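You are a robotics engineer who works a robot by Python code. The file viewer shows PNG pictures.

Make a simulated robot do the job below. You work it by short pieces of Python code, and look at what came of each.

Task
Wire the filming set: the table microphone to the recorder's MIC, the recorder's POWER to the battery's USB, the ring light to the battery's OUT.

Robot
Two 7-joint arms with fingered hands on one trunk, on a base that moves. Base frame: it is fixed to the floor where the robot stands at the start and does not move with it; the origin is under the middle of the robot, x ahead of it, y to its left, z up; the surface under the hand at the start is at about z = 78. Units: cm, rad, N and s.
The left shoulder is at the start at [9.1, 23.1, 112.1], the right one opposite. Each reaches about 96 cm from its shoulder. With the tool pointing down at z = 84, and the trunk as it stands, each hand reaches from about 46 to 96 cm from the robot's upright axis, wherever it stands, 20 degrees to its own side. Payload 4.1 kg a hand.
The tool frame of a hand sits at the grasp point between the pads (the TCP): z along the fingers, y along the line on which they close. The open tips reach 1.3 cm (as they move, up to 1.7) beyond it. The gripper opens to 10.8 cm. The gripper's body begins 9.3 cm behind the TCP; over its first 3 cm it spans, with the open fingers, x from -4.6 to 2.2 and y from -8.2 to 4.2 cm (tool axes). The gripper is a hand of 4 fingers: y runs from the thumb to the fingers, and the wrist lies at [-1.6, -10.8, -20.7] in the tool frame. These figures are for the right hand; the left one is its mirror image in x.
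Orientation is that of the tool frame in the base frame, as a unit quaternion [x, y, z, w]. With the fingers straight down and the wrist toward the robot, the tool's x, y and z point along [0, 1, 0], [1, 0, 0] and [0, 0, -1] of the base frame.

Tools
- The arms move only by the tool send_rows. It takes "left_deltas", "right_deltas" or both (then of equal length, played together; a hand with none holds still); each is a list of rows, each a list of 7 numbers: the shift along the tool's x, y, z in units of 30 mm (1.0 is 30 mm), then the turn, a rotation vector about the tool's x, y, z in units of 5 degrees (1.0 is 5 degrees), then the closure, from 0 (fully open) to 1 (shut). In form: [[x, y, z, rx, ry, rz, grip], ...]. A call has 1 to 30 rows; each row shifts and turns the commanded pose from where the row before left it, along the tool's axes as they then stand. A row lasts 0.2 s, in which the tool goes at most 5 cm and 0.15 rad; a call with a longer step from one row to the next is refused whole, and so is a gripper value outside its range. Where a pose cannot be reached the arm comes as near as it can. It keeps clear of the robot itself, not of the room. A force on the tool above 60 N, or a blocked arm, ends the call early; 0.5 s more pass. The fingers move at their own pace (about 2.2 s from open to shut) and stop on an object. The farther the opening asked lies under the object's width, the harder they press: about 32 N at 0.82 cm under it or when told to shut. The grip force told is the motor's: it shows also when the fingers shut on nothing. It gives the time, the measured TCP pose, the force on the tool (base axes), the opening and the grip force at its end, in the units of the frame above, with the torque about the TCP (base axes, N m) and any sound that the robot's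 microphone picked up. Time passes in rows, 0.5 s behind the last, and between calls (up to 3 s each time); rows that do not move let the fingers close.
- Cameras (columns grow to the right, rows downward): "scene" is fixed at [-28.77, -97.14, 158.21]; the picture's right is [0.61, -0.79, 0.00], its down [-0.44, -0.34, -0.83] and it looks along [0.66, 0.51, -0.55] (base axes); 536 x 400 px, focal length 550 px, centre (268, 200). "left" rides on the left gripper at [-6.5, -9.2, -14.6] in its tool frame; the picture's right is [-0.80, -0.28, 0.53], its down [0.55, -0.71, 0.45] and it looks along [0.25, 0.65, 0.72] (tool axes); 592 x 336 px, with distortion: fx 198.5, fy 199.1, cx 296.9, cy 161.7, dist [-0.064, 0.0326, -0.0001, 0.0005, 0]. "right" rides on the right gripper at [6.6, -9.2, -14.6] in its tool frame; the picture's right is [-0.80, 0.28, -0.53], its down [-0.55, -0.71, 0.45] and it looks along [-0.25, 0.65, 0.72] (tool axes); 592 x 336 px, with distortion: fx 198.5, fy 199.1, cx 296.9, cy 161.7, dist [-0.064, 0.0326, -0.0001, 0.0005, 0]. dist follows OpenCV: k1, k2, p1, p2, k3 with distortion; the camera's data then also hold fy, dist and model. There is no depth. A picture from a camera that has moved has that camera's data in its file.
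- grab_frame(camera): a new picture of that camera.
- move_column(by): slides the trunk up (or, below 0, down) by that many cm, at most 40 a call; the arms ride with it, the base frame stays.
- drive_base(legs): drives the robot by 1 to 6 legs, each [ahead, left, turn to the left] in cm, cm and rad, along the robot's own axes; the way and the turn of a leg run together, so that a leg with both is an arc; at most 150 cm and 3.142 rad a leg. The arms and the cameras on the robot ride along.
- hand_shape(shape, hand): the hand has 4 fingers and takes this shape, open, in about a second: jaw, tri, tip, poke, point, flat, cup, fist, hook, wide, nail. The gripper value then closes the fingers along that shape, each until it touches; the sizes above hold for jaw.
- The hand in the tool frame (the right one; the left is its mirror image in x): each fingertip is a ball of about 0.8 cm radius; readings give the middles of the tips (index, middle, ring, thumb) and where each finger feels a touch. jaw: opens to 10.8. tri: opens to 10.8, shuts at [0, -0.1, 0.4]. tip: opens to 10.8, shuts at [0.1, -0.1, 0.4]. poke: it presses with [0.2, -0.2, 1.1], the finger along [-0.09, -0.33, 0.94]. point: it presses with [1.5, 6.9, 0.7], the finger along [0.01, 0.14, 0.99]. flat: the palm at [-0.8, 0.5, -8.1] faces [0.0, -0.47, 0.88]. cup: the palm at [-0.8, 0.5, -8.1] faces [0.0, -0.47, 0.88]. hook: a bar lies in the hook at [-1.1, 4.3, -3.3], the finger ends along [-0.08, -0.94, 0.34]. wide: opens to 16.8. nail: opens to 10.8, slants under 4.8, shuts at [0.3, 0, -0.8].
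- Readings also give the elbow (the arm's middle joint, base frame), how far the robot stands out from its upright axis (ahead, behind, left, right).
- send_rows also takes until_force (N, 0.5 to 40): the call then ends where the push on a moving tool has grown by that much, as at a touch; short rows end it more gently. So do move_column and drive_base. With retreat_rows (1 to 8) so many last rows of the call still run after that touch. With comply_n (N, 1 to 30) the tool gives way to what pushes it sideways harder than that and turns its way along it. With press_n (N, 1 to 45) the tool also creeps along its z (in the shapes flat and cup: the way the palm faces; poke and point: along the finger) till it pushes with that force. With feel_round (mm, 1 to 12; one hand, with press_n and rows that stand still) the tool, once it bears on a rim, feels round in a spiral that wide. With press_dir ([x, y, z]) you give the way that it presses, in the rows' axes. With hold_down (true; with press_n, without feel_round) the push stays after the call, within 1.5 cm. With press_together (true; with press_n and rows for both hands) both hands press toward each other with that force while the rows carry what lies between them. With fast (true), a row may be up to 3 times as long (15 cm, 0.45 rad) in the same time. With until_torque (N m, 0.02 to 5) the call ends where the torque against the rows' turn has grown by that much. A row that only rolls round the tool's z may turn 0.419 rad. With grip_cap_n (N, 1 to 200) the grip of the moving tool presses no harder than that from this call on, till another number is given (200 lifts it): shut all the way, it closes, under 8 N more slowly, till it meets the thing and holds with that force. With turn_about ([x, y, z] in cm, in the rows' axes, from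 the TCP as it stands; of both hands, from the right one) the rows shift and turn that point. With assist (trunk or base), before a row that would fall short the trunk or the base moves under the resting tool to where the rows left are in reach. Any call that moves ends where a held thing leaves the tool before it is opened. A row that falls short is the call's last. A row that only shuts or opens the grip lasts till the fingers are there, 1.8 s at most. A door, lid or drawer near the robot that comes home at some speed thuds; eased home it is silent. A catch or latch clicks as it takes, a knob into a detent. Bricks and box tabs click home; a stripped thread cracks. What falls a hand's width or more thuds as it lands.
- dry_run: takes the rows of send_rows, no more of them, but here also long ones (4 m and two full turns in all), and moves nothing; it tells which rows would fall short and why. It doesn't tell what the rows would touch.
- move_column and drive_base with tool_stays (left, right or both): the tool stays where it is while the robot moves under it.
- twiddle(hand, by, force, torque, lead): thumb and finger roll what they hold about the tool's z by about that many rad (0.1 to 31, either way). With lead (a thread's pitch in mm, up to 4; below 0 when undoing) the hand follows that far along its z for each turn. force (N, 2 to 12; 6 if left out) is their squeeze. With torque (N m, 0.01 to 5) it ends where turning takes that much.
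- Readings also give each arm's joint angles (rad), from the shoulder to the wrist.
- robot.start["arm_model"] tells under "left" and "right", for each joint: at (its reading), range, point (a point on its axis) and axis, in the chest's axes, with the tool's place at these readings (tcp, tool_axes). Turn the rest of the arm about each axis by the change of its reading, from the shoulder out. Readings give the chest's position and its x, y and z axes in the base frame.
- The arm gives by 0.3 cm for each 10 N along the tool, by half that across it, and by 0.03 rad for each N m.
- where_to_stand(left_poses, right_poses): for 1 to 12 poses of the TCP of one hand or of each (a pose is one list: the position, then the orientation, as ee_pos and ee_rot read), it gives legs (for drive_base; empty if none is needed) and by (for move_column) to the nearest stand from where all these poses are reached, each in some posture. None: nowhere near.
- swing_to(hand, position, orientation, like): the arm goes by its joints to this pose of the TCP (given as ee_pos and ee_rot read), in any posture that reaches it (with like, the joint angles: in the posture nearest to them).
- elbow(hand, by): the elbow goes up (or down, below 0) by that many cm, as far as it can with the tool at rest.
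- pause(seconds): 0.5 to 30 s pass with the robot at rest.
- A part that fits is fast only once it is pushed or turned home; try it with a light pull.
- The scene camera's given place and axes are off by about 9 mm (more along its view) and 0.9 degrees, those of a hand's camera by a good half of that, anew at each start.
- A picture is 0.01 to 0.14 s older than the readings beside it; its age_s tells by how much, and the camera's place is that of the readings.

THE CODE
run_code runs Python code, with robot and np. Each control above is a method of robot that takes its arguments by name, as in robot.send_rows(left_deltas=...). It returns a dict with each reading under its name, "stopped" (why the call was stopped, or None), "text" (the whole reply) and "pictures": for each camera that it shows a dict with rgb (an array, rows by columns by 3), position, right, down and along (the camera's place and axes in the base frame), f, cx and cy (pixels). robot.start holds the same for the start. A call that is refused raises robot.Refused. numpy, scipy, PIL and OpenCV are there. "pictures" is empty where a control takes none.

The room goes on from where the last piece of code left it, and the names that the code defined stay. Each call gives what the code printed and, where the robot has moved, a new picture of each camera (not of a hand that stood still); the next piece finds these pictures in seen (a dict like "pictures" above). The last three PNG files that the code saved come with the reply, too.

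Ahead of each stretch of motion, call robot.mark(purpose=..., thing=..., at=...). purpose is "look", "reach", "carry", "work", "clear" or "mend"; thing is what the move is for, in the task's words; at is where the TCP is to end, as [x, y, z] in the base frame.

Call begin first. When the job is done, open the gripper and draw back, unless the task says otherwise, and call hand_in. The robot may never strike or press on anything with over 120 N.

Request:
begin()

```text
The code runs in /workdir/runs/start0.
time: 0.0
left_ee_pos: [64.56, -9.22, 106.23]
left_ee_rot: [0.707, 0.707, 0.0, -0.001]
left_contact_force: [-0.1, -1.3, 0.0]
left_torque: [-0.02, 0.0, -0.01]
left_width: 10.76
left_finger_force: 0.1
left_shape: jaw
left_fingertips: [[-0.84, 6.12, 0.37], [1.0, 6.25, 0.43], [2.71, 6.27, 0.04], [0.71, -6.13, 0.27]]
left_joint angles: [1.902, 0.529, -1.311, 1.346, -1.817, 1.457, -1.901]
left_elbow: [44.5, 24.87, 126.17]
right_ee_pos: [43.85, -50.5, 106.67]
right_ee_rot: [0.707, 0.707, 0.0, -0.001]
right_contact_force: [-0.9, 0.0, 0.2]
right_torque: [0.01, 0.0, -0.03]
right_width: 10.78
right_finger_force: 0.0
right_shape: jaw
right_fingertips: [[0.92, 6.11, 0.35], [-0.93, 6.17, 0.41], [-2.84, 6.15, 0.01], [-0.76, -6.09, 0.18]]
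right_joint angles: [0.363, 2.566, -0.846, 2.033, -0.349, 0.459, 2.569]
right_elbow: [1.56, -46.77, 139.59]
trunk travel left (down, up): [-60.0, 34.0]
robot x, y, heading: [-0.06, -0.35, 0.001]
stands out: [72.7, 28.9, 31.8, 63.2]
chest position: [0.39, -0.25, 109.26]
chest axes: [[1.0, 0.0, -0.0032], [0.0, 1.0, 0.0019], [0.0032, -0.0019, 1.0]]
at 0 s; pictures: scene, right, left
```

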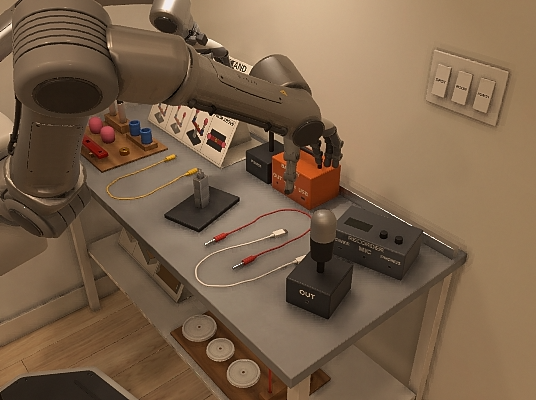

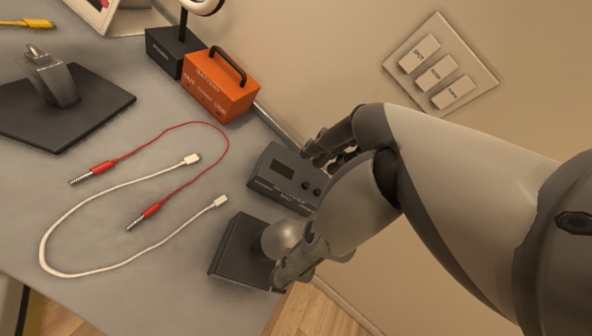

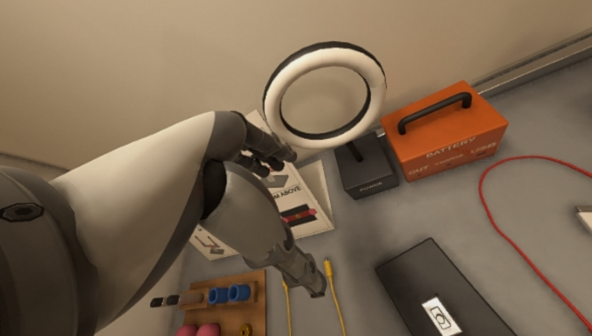

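```python
from PIL import Image
import cv2
print(robot.start.keys())
for k,p in robot.start['pictures'].items():
    print(k,{a:(b if a!='rgb' else b.shape) for a,b in p.items()})
    im=Image.fromarray(p['rgb']); im.resize((im.width*3,im.height*3),Image.LANCZOS).save(f'{k}0.png')
print(robot.start['arm_model'])
print([m for m in dir(robot) if not m.startswith('_')])
```

```text
dict_keys(['stopped', 'text', 'time', 'left_ee_pos', 'left_ee_rot', 'left_contact_force', 'left_torque', 'left_width', 'left_finger_force', 'left_shape', 'left_fingertips', 'left_joint angles', 'left_elbow', 'right_ee_pos', 'right_ee_rot', 'right_contact_force', 'right_torque', 'right_width', 'right_finger_force', 'right_shape', 'right_fingertips', 'right_joint angles', 'right_elbow', 'trunk travel left (down, up)', 'robot x, y, heading', 'stands out', 'chest position', 'chest axes', 'pictures', 'arm_model'])
scene {'position': array([-28.77, -97.14, 158.21]), 'right': array([ 0.6092, -0.793 ,  0.    ]), 'down': array([-0.4392, -0.3374, -0.8326]), 'along': array([ 0.6603,  0.5072, -0.5538]), 'f': 549.5, 'cx': 268.0, 'cy': 200.0, 'age_s': 0.023, 'rgb': (400, 536, 3)}
right {'position': array([ 34.72, -43.82, 121.29]), 'right': array([ 0.283 , -0.7984,  0.5315]), 'down': array([-0.7069, -0.5482, -0.447 ]), 'along': array([ 0.6483, -0.2492, -0.7194]), 'f': 198.5, 'cx': 296.9, 'cy': 161.7, 'fy': 199.1, 'dist': array([-0.064 ,  0.0326, -0.0001,  0.0005,  0.    ]), 'model': 'radial', 'age_s': 0.023, 'rgb': (336, 592, 3)}
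left {'position': array([ 55.36, -15.83, 120.82]), 'right': array([-0.2825, -0.7976, -0.5329]), 'down': array([-0.706 ,  0.549 , -0.4474]), 'along': array([ 0.6494,  0.2499, -0.7182]), 'f': 198.5, 'cx': 296.9, 'cy': 161.7, 'fy': 199.1, 'dist': array([-0.064 ,  0.0326, -0.0001,  0.0005,  0.    ]), 'model': 'radial', 'age_s': 0.036, 'rgb': (336, 592, 3)}
{'left': {'at': [1.90241, 0.52831, -1.31039, 1.34547, -1.81654, 1.45665, -1.90101], 'range': [[-1.15192, 2.96706], [-0.40143, 2.56563], [-2.56563, 2.56563], [0.03491, 2.51327], [-2.86234, 2.86234], [-2.00713, 2.00713], [-3.00197, 3.00197]], 'point': [[6.65, 16.78, 0.02], [8.69, 23.29, 2.77], [19.26, 24.71, 7.05], [44.3, 24.88, 17.11], [50.47, 16.03, 19.38], [52.87, -7.18, 18.05], [56.21, -7.19, 13.68]], 'axis': [[0.001, -0.9559, -0.2937], [-0.3286, -0.2777, 0.9028], [-0.9198, -0.1233, -0.3726], [0.3728, 0.0231, -0.9276], [-0.3253, 0.9395, -0.1074], [0.7523, 0.3259, 0.5726], [-0.6063, 0.0022, 0.7953]], 'slides': [False, False, False, False, False, False, False], 'tcp': [63.81, -8.86, -2.58], 'tool_axes': [[-0.0001, 1.0, -0.0028], [1.0, 0.0001, 0.0056], [0.0056, -0.0028, -1.0]]}, 'right': {'at': [0.36233, 2.56581, -0.84631, 2.03401, -0.34889, 0.45972, 2.5693], 'range': [[-1.15192, 2.96706], [-0.40143, 2.56563], [-2.56563, 2.56563], [0.03491, 2.51327], [-2.86234, 2.86234], [-2.00713, 2.00713], [-3.00197, 3.00197]], 'point': [[6.65, -16.35, 0.08], [7.42, -23.67, 0.24], [4.78, -30.05, 9.42], [1.23, -46.66, 30.39], [10.61, -51.56, 27.31], [32.27, -51.5, 18.52], [35.61, -51.52, 14.14]], 'axis': [[-0.001, -0.9548, 0.2974], [-0.934, -0.1054, -0.3414], [-0.2295, -0.5553, 0.7994], [0.518, 0.6257, 0.5833], [0.8398, -0.2421, -0.486], [0.4311, 0.8415, 0.3257], [0.6061, -0.0026, -0.7954]], 'slides': [False, False, False, False, False, False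, False], 'tcp': [43.21, -49.95, -2.12], 'tool_axes': [[0.0004, 1.0, -0.003], [1.0, -0.0004, 0.0054], [0.0054, -0.003, -1.0]]}}
['Refused', 'start']
at 0 s; pictures: scene0.png, right0.png, left0.png
```

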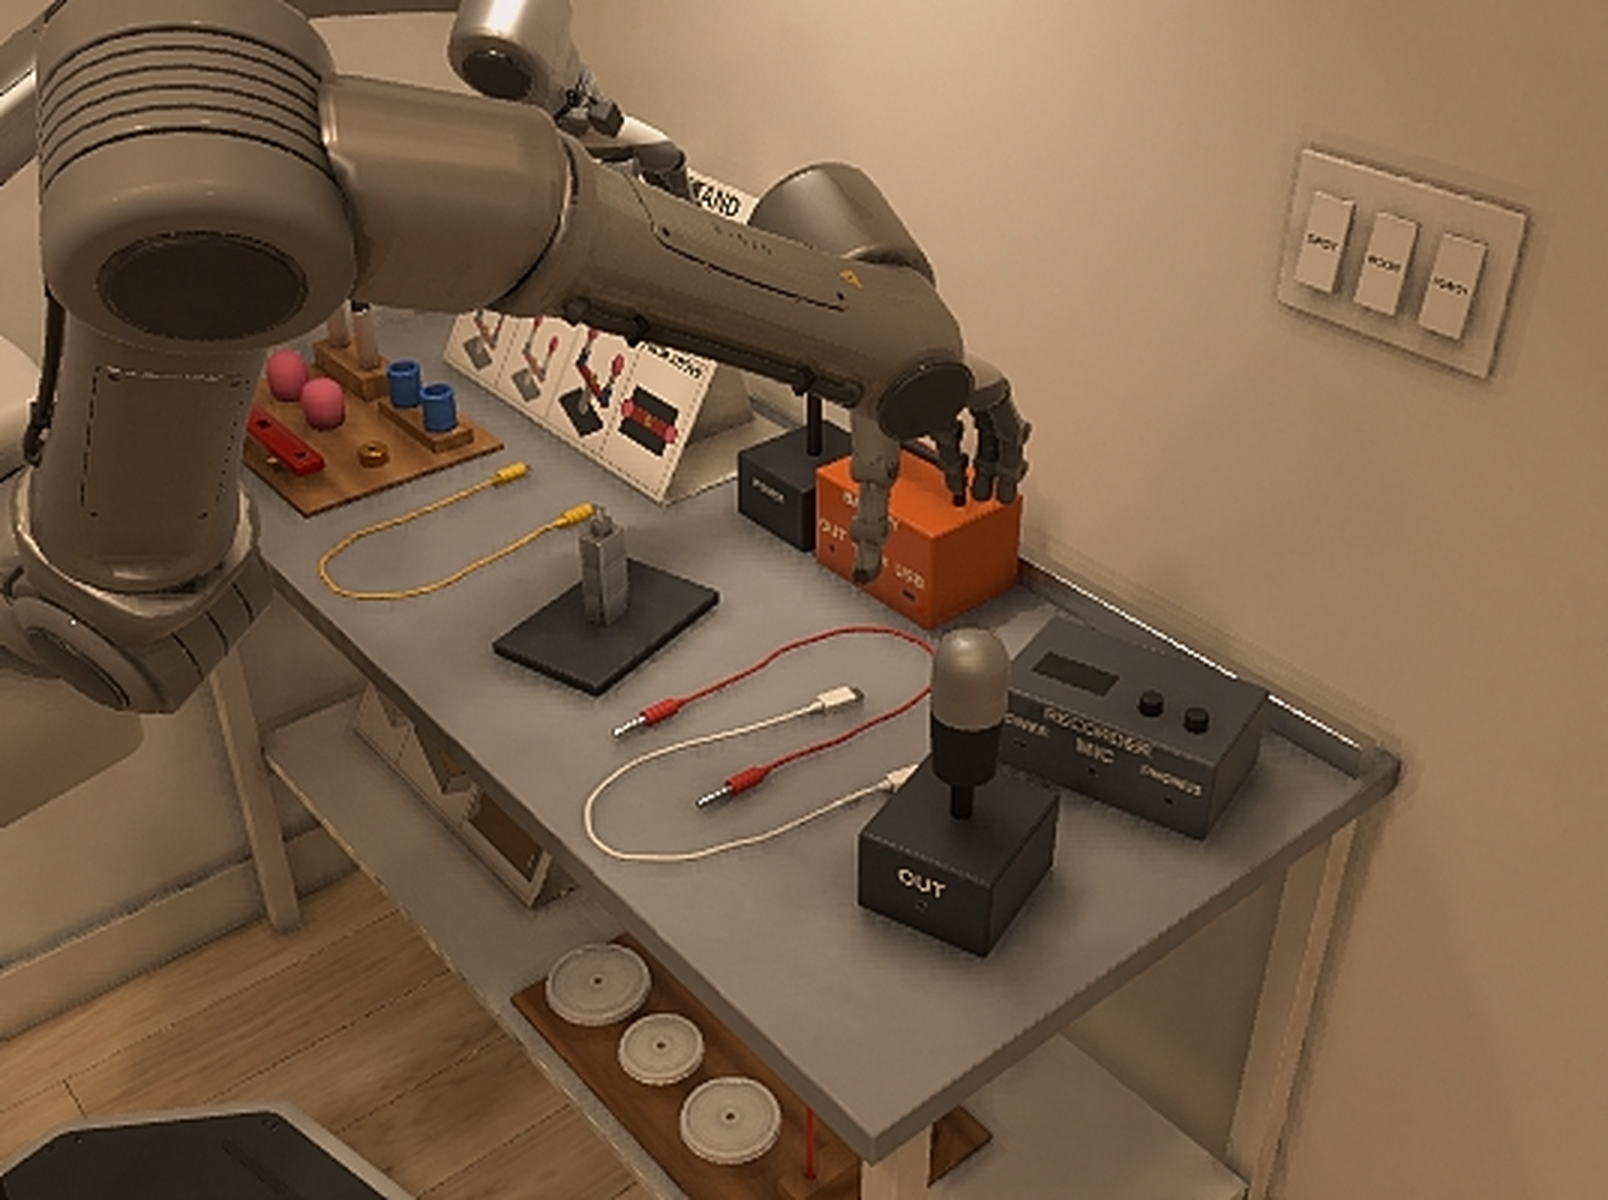

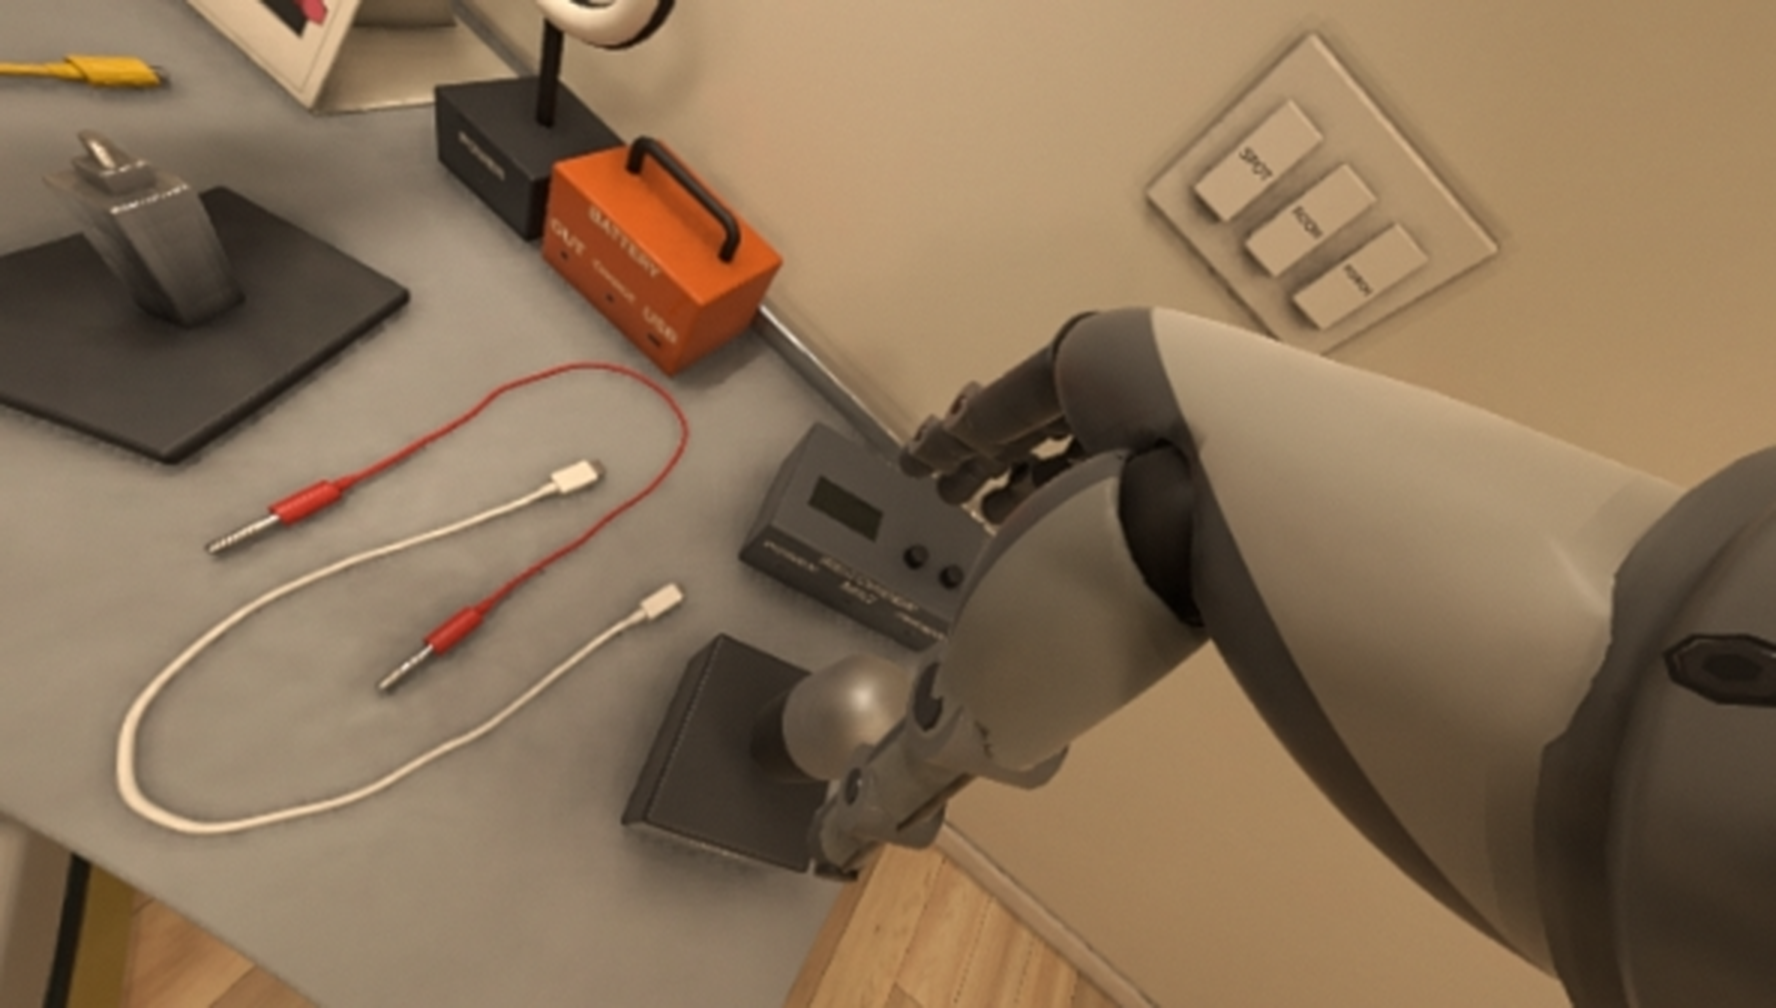

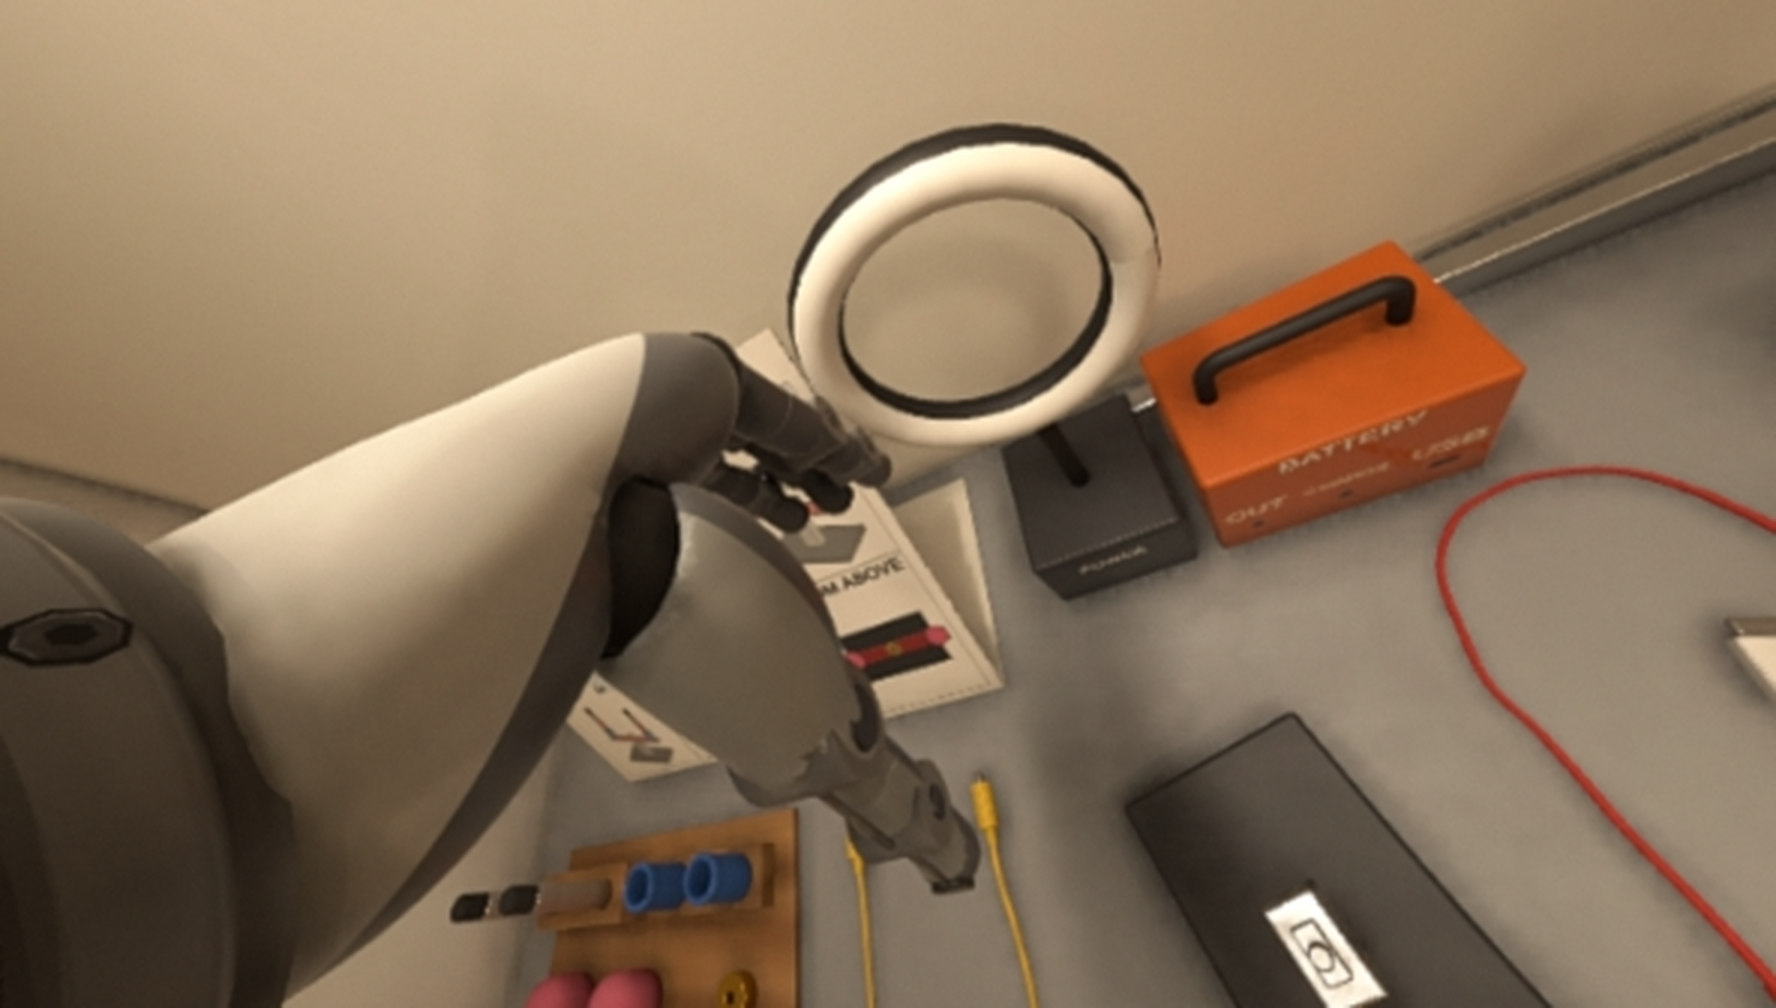

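```python
from scipy.spatial.transform import Rotation as Rot
from PIL import ImageDraw
def ray(p,u,v):
    if 'dist' in p and p.get('dist') is not None:
        K=np.array([[p['f'],0,p['cx']],[0,p.get('fy',p['f']),p['cy']],[0,0,1.]])
        xy=cv2.undistortPointsIter(np.array([[[u,v]]],float),K,np.array(p['dist']),None,None,(3,100,1e-9))[0,0]
    else: xy=np.array([(u-p['cx'])/p['f'],(v-p['cy'])/p['f']])
    d=p['right']*xy[0]+p['down']*xy[1]+p['along']
    return np.array(p['position']),d/np.linalg.norm(d)
def proj(p,X):
    X=np.asarray(X,float); d=X-p['position']; z=d@p['along']; x=d@p['right']/z; y=d@p['down']/z
    if 'dist' in p and p.get('dist') is not None:
        k1,k2,p1,p2,k3=p['dist']; r2=x*x+y*y; c=1+k1*r2+k2*r2*r2+k3*r2**3
        x,y=x*c+2*p1*x*y+p2*(r2+2*x*x), y*c+p1*(r2+2*y*y)+2*p2*x*y
    return np.stack([p['cx']+p['f']*x,p['cy']+p.get('fy',p['f'])*y],-1)
def onz(p,u,v,z):
    o,d=ray(p,u,v); return o+d*(z-o[2])/d[2]
def onplane(p,u,v,P,n):
    o,d=ray(p,u,v); n=np.array(n,float); return o+d*((np.array(P)-o)@n)/(d@n)
def tri(*obs):
    A=np.zeros((3,3));b=np.zeros(3);rs=[]
    for p,u,v in obs:
        o,d=ray(p,u,v);M=np.eye(3)-np.outer(d,d);A+=M;b+=M@o;rs.append((o,M))
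    X=np.linalg.solve(A,b); return X,[round(float(np.linalg.norm(M@(X-o))),2) for o,M in rs]
def crop(p,box,s,name,gam=1.0,grid=10,pts=None):
    # pixel coords: centre of pixel i is i+0.5 (continuous coords)
    im=Image.fromarray((255*(p['rgb']/255.)**gam).astype(np.uint8)).crop(box); im=im.resize((im.width*s,im.height*s),Image.BICUBIC)
    d=ImageDraw.Draw(im)
    if grid:
        for u in range(-(-box[0]//grid)*grid,box[2],grid):
            d.line([((u-box[0])*s,0),((u-box[0])*s,8)],fill=(0,255,255)); d.text(((u-box[0])*s+2,8),str(u),fill=(0,255,255))
        for v in range(-(-box[1]//grid)*grid,box[3],grid):
            d.line([(0,(v-box[1])*s),(8,(v-box[1])*s)],fill=(0,255,255)); d.text((10,(v-box[1])*s-5),str(v),fill=(0,255,255))
    if pts is not None:
        for q in pts:
            x,y=(q[0]-box[0])*s,(q[1]-box[1])*s; d.ellipse([x-2,y-2,x+2,y+2],outline=(0,255,0))
    im.save(name); return im
np.set_printoptions(precision=2,suppress=True)
P0=robot.start['pictures']
def avg(cam,n=6):
    fs=[robot.grab_frame(camera=cam)['pictures'][cam] for _ in range(n)]
    p=dict(fs[-1]); p['rgb']=np.mean([f['rgb'] for f in fs],0).round().astype(np.uint8)
    print(cam,'noise',np.std([f['rgb'].astype(float) for f in fs],0).mean())
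    return p
S0=avg('scene');R0=avg('right');L0=avg('left')
crop(S0,(190,130,430,330),7,'a.png',0.7)
crop(R0,(0,0,330,250),5,'b.png',0.7)
crop(L0,(270,100,592,336),5,'c.png',0.7)
```

```text
scene noise 0.6621020331392355
right noise 5.182950556494891
left noise 3.894586109911453
at 0 s; pictures: a.png, b.png, c.png
```

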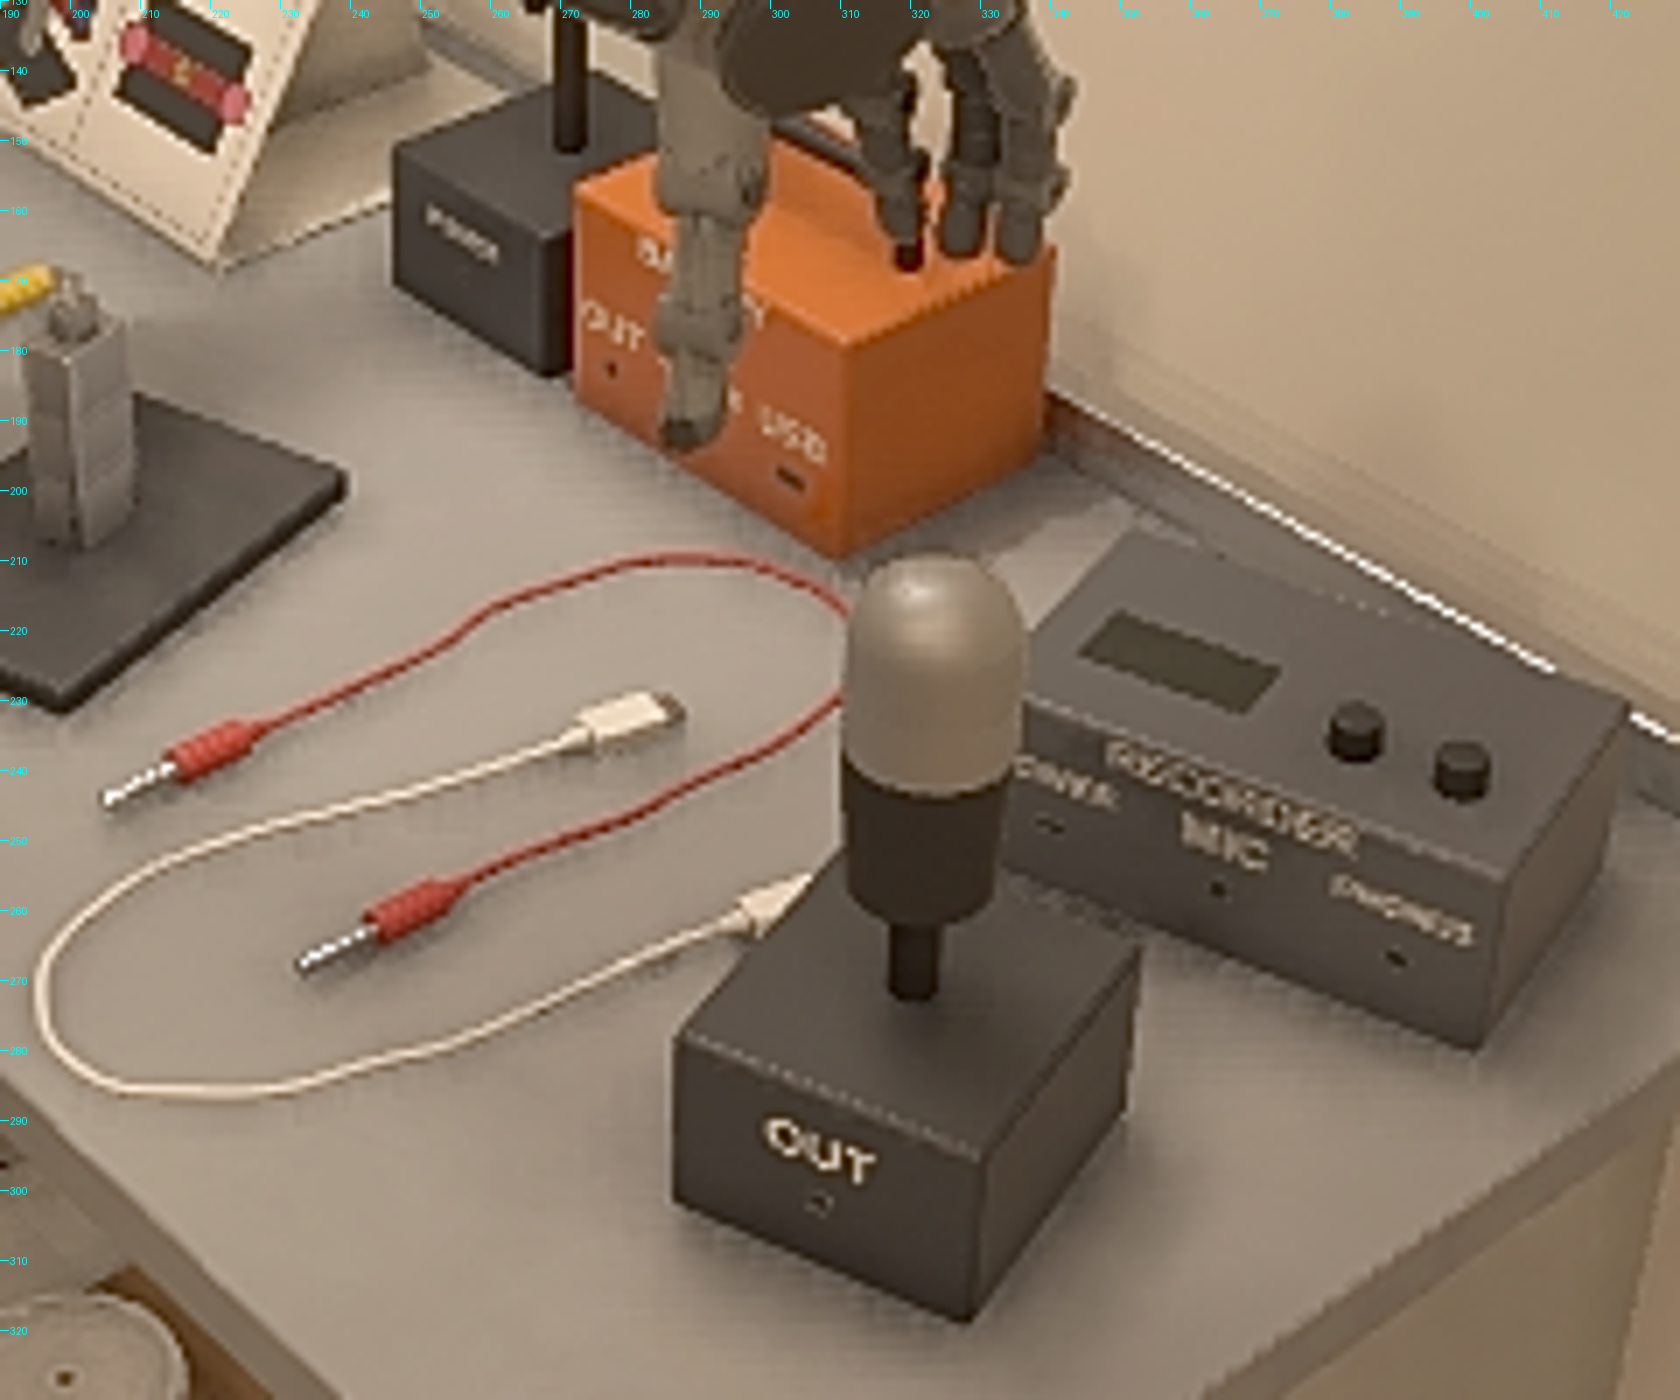

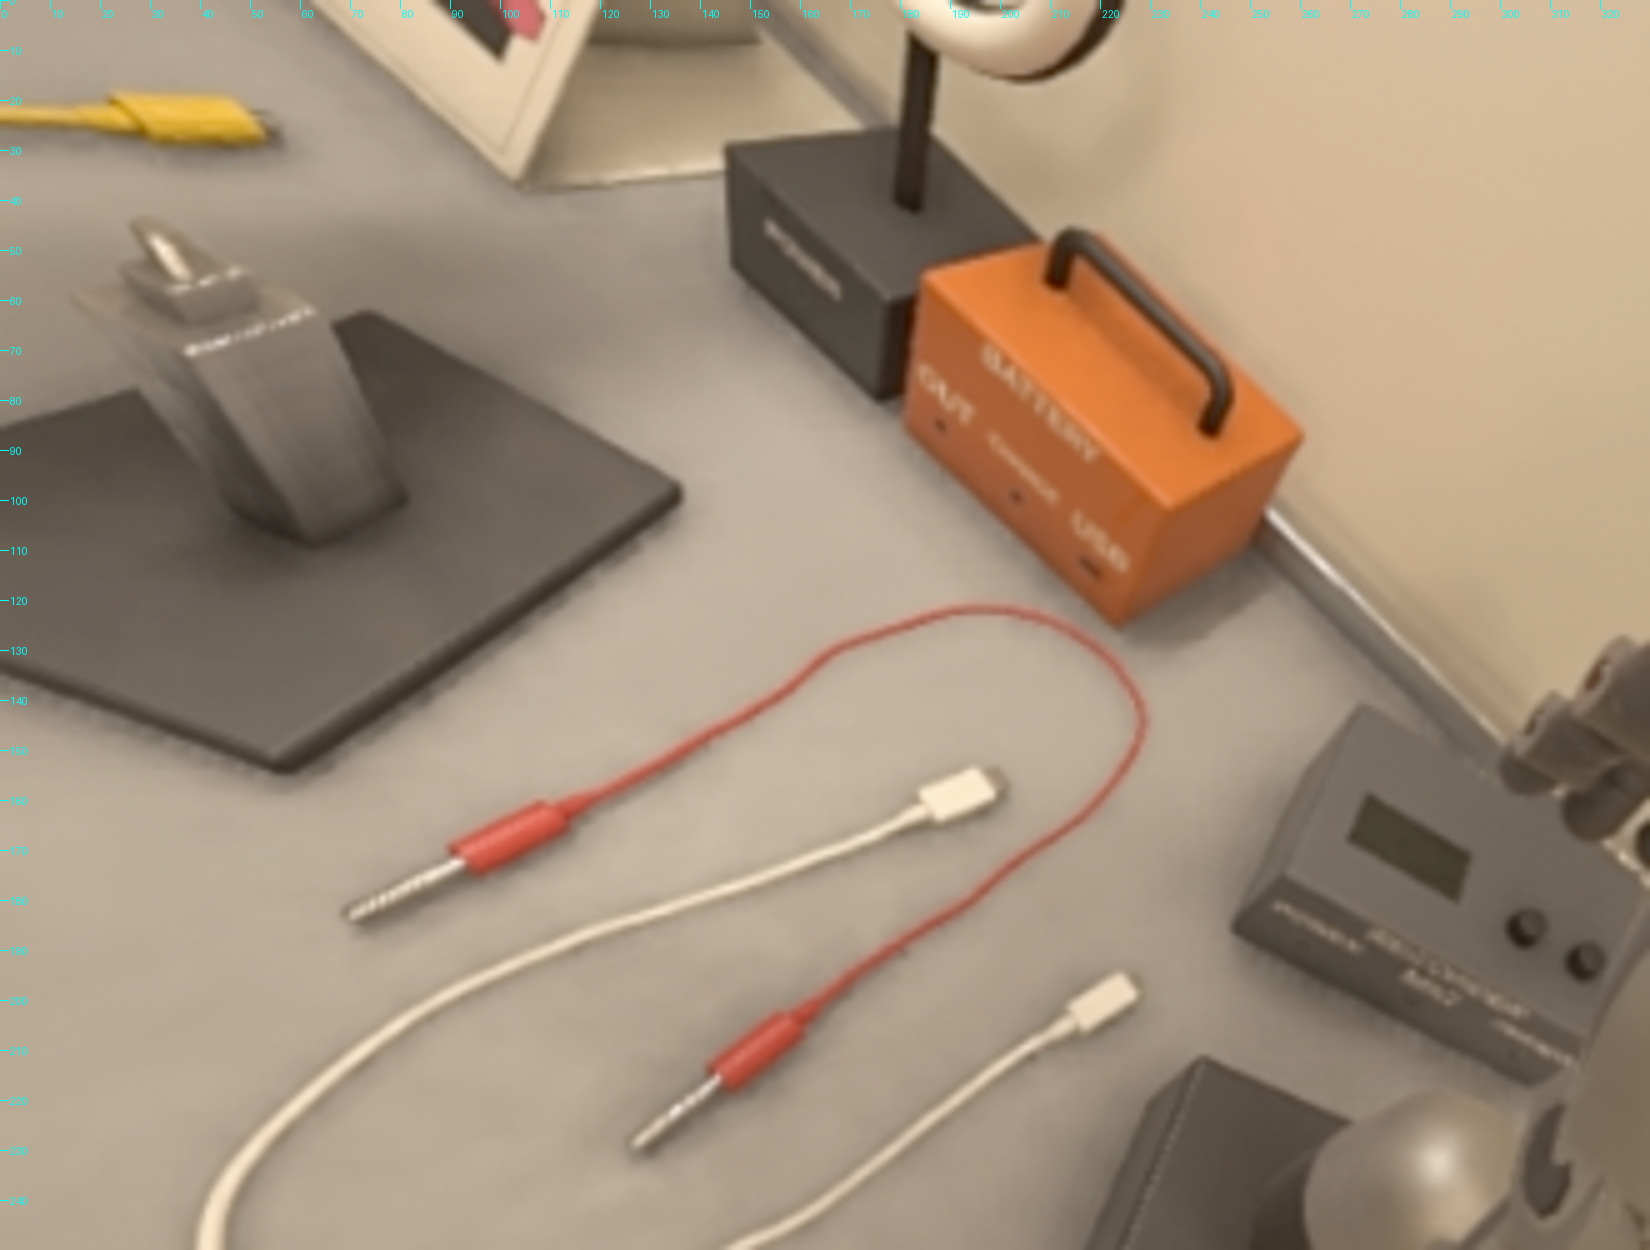

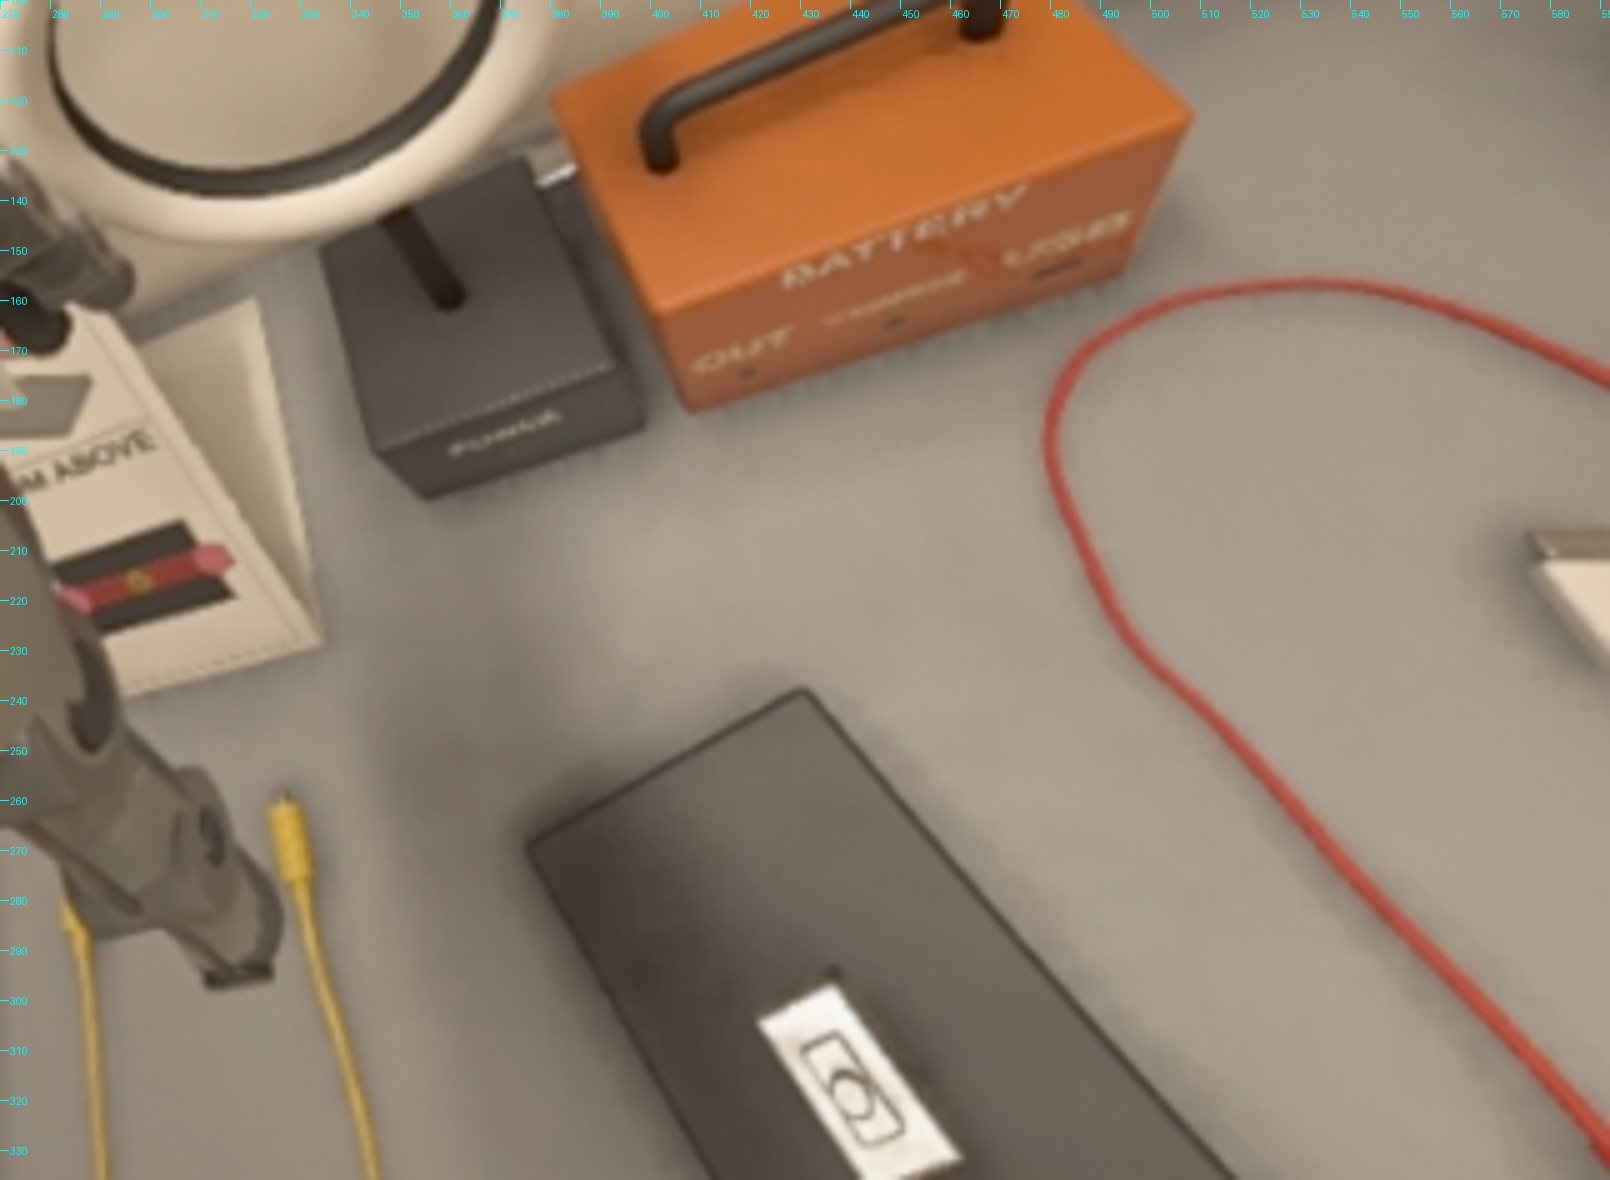

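```python
obs0={
'bFTR':dict(S=(311.1,179.6),R=(233.6,102),L=(508.6,123.4)),
'bFBR':dict(S=(309.7,210.0),R=(224,125.6),L=(494.6,154.6)),
'bFTL':dict(S=(271.9,156.1),R=(184.4,54.6),L=(401,163)),
'bFBL':dict(S=(272.1,187.1),R=(181,85),L=(408,182.4)),
'bBTR':dict(S=(341,165.3),R=(260.8,86.8)),
'bOUT':dict(S=(277.3,182.7),R=(188,85.2),L=(419.4,174.6)),
'bCHG':dict(R=(203.4,99.2),L=(449,164.6)),
'bUSB':dict(S=(302.9,198.4),R=(218,113.4),L=(481.4,153.8)),
'lFTL':dict(S=(246.1,151.4),R=(145,29.2),L=(344.6,190)),
'lFBL':dict(S=(246.1,170.7),R=(146.4,53),L=(355,200)),
'lFTR':dict(S=(268.3,164),R=(177.2,59.6),L=(393.4,173.2)),
'lFBR':dict(S=(268.3,184),R=(175.6,80.4),L=(399.4,185)),
'lPOW':dict(S=(256.1,170),L=(372.6,191)),
'red1':dict(S=(204.7,244.3),R=(69,183)),
'red2':dict(S=(232.6,268),R=(126.4,229.4)),
'wh1':dict(S=(286.9,230.9),R=(200.2,156.2)),
'knob1':dict(S=(383.7,233),R=(306,185)),
'knob2':dict(S=(399,238.5),R=(318,191.5)),
'plateC':dict(S=(239.5,198.5),R=(136.4,97.6),L=(430.4,237.6)),
}
C={'S':S0,'R':R0,'L':L0}
for k,o in obs0.items():
    print(k,*tri(*[(C[c],*uv) for c,uv in o.items()]))
crop(S0,(90,130,230,240),10,'a.png',0.7)
crop(R0,(180,130,340,300),8,'b.png',0.6)
crop(S0,(270,220,430,330),10,'c.png',0.5)
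```

```text
bFTR [ 68.46 -35.87  88.01] [0.13, 0.32, 0.22]
bFBR [ 68.52 -35.93  78.94] [0.18, 0.5, 0.37]
bFTL [ 71.54 -21.54  88.26] [0.19, 0.33, 0.21]
bFBL [ 71.71 -21.66  78.88] [0.25, 0.38, 0.14]
bBTR [ 77.92 -38.49  88.82] [0.12, 0.12]
bOUT [ 70.97 -23.84  81.33] [0.18, 0.32, 0.17]
bCHG [ 70.03 -28.81  81.19] [0.27, 0.27]
bUSB [ 68.79 -33.52  81.4 ] [0.14, 0.34, 0.23]
lFTL [ 74.33 -10.5   84.92] [0.18, 0.22, 0.04]
lFBL [ 74.17 -10.59  78.8 ] [0.28, 0.35, 0.07]
lFTR [ 72.1  -19.86  85.16] [0.09, 0.23, 0.16]
lFBR [ 72.06 -20.02  78.97] [0.18, 0.28, 0.11]
lPOW [ 72.85 -14.88  81.19] [0.05, 0.05]
red1 [ 41.77 -24.66  79.29] [0.13, 0.13]
red2 [ 39.22 -35.41  79.52] [0.17, 0.17]
wh1 [ 57.35 -36.82  79.54] [0.13, 0.13]
knob1 [ 60.8  -59.61  87.4 ] [0.12, 0.12]
knob2 [ 61.12 -63.06  87.38] [0.16, 0.16]
plateC [ 61.32 -18.77  79.33] [0.15, 0.3, 0.16]
at 0 s; pictures: a.png, b.png, c.png
```

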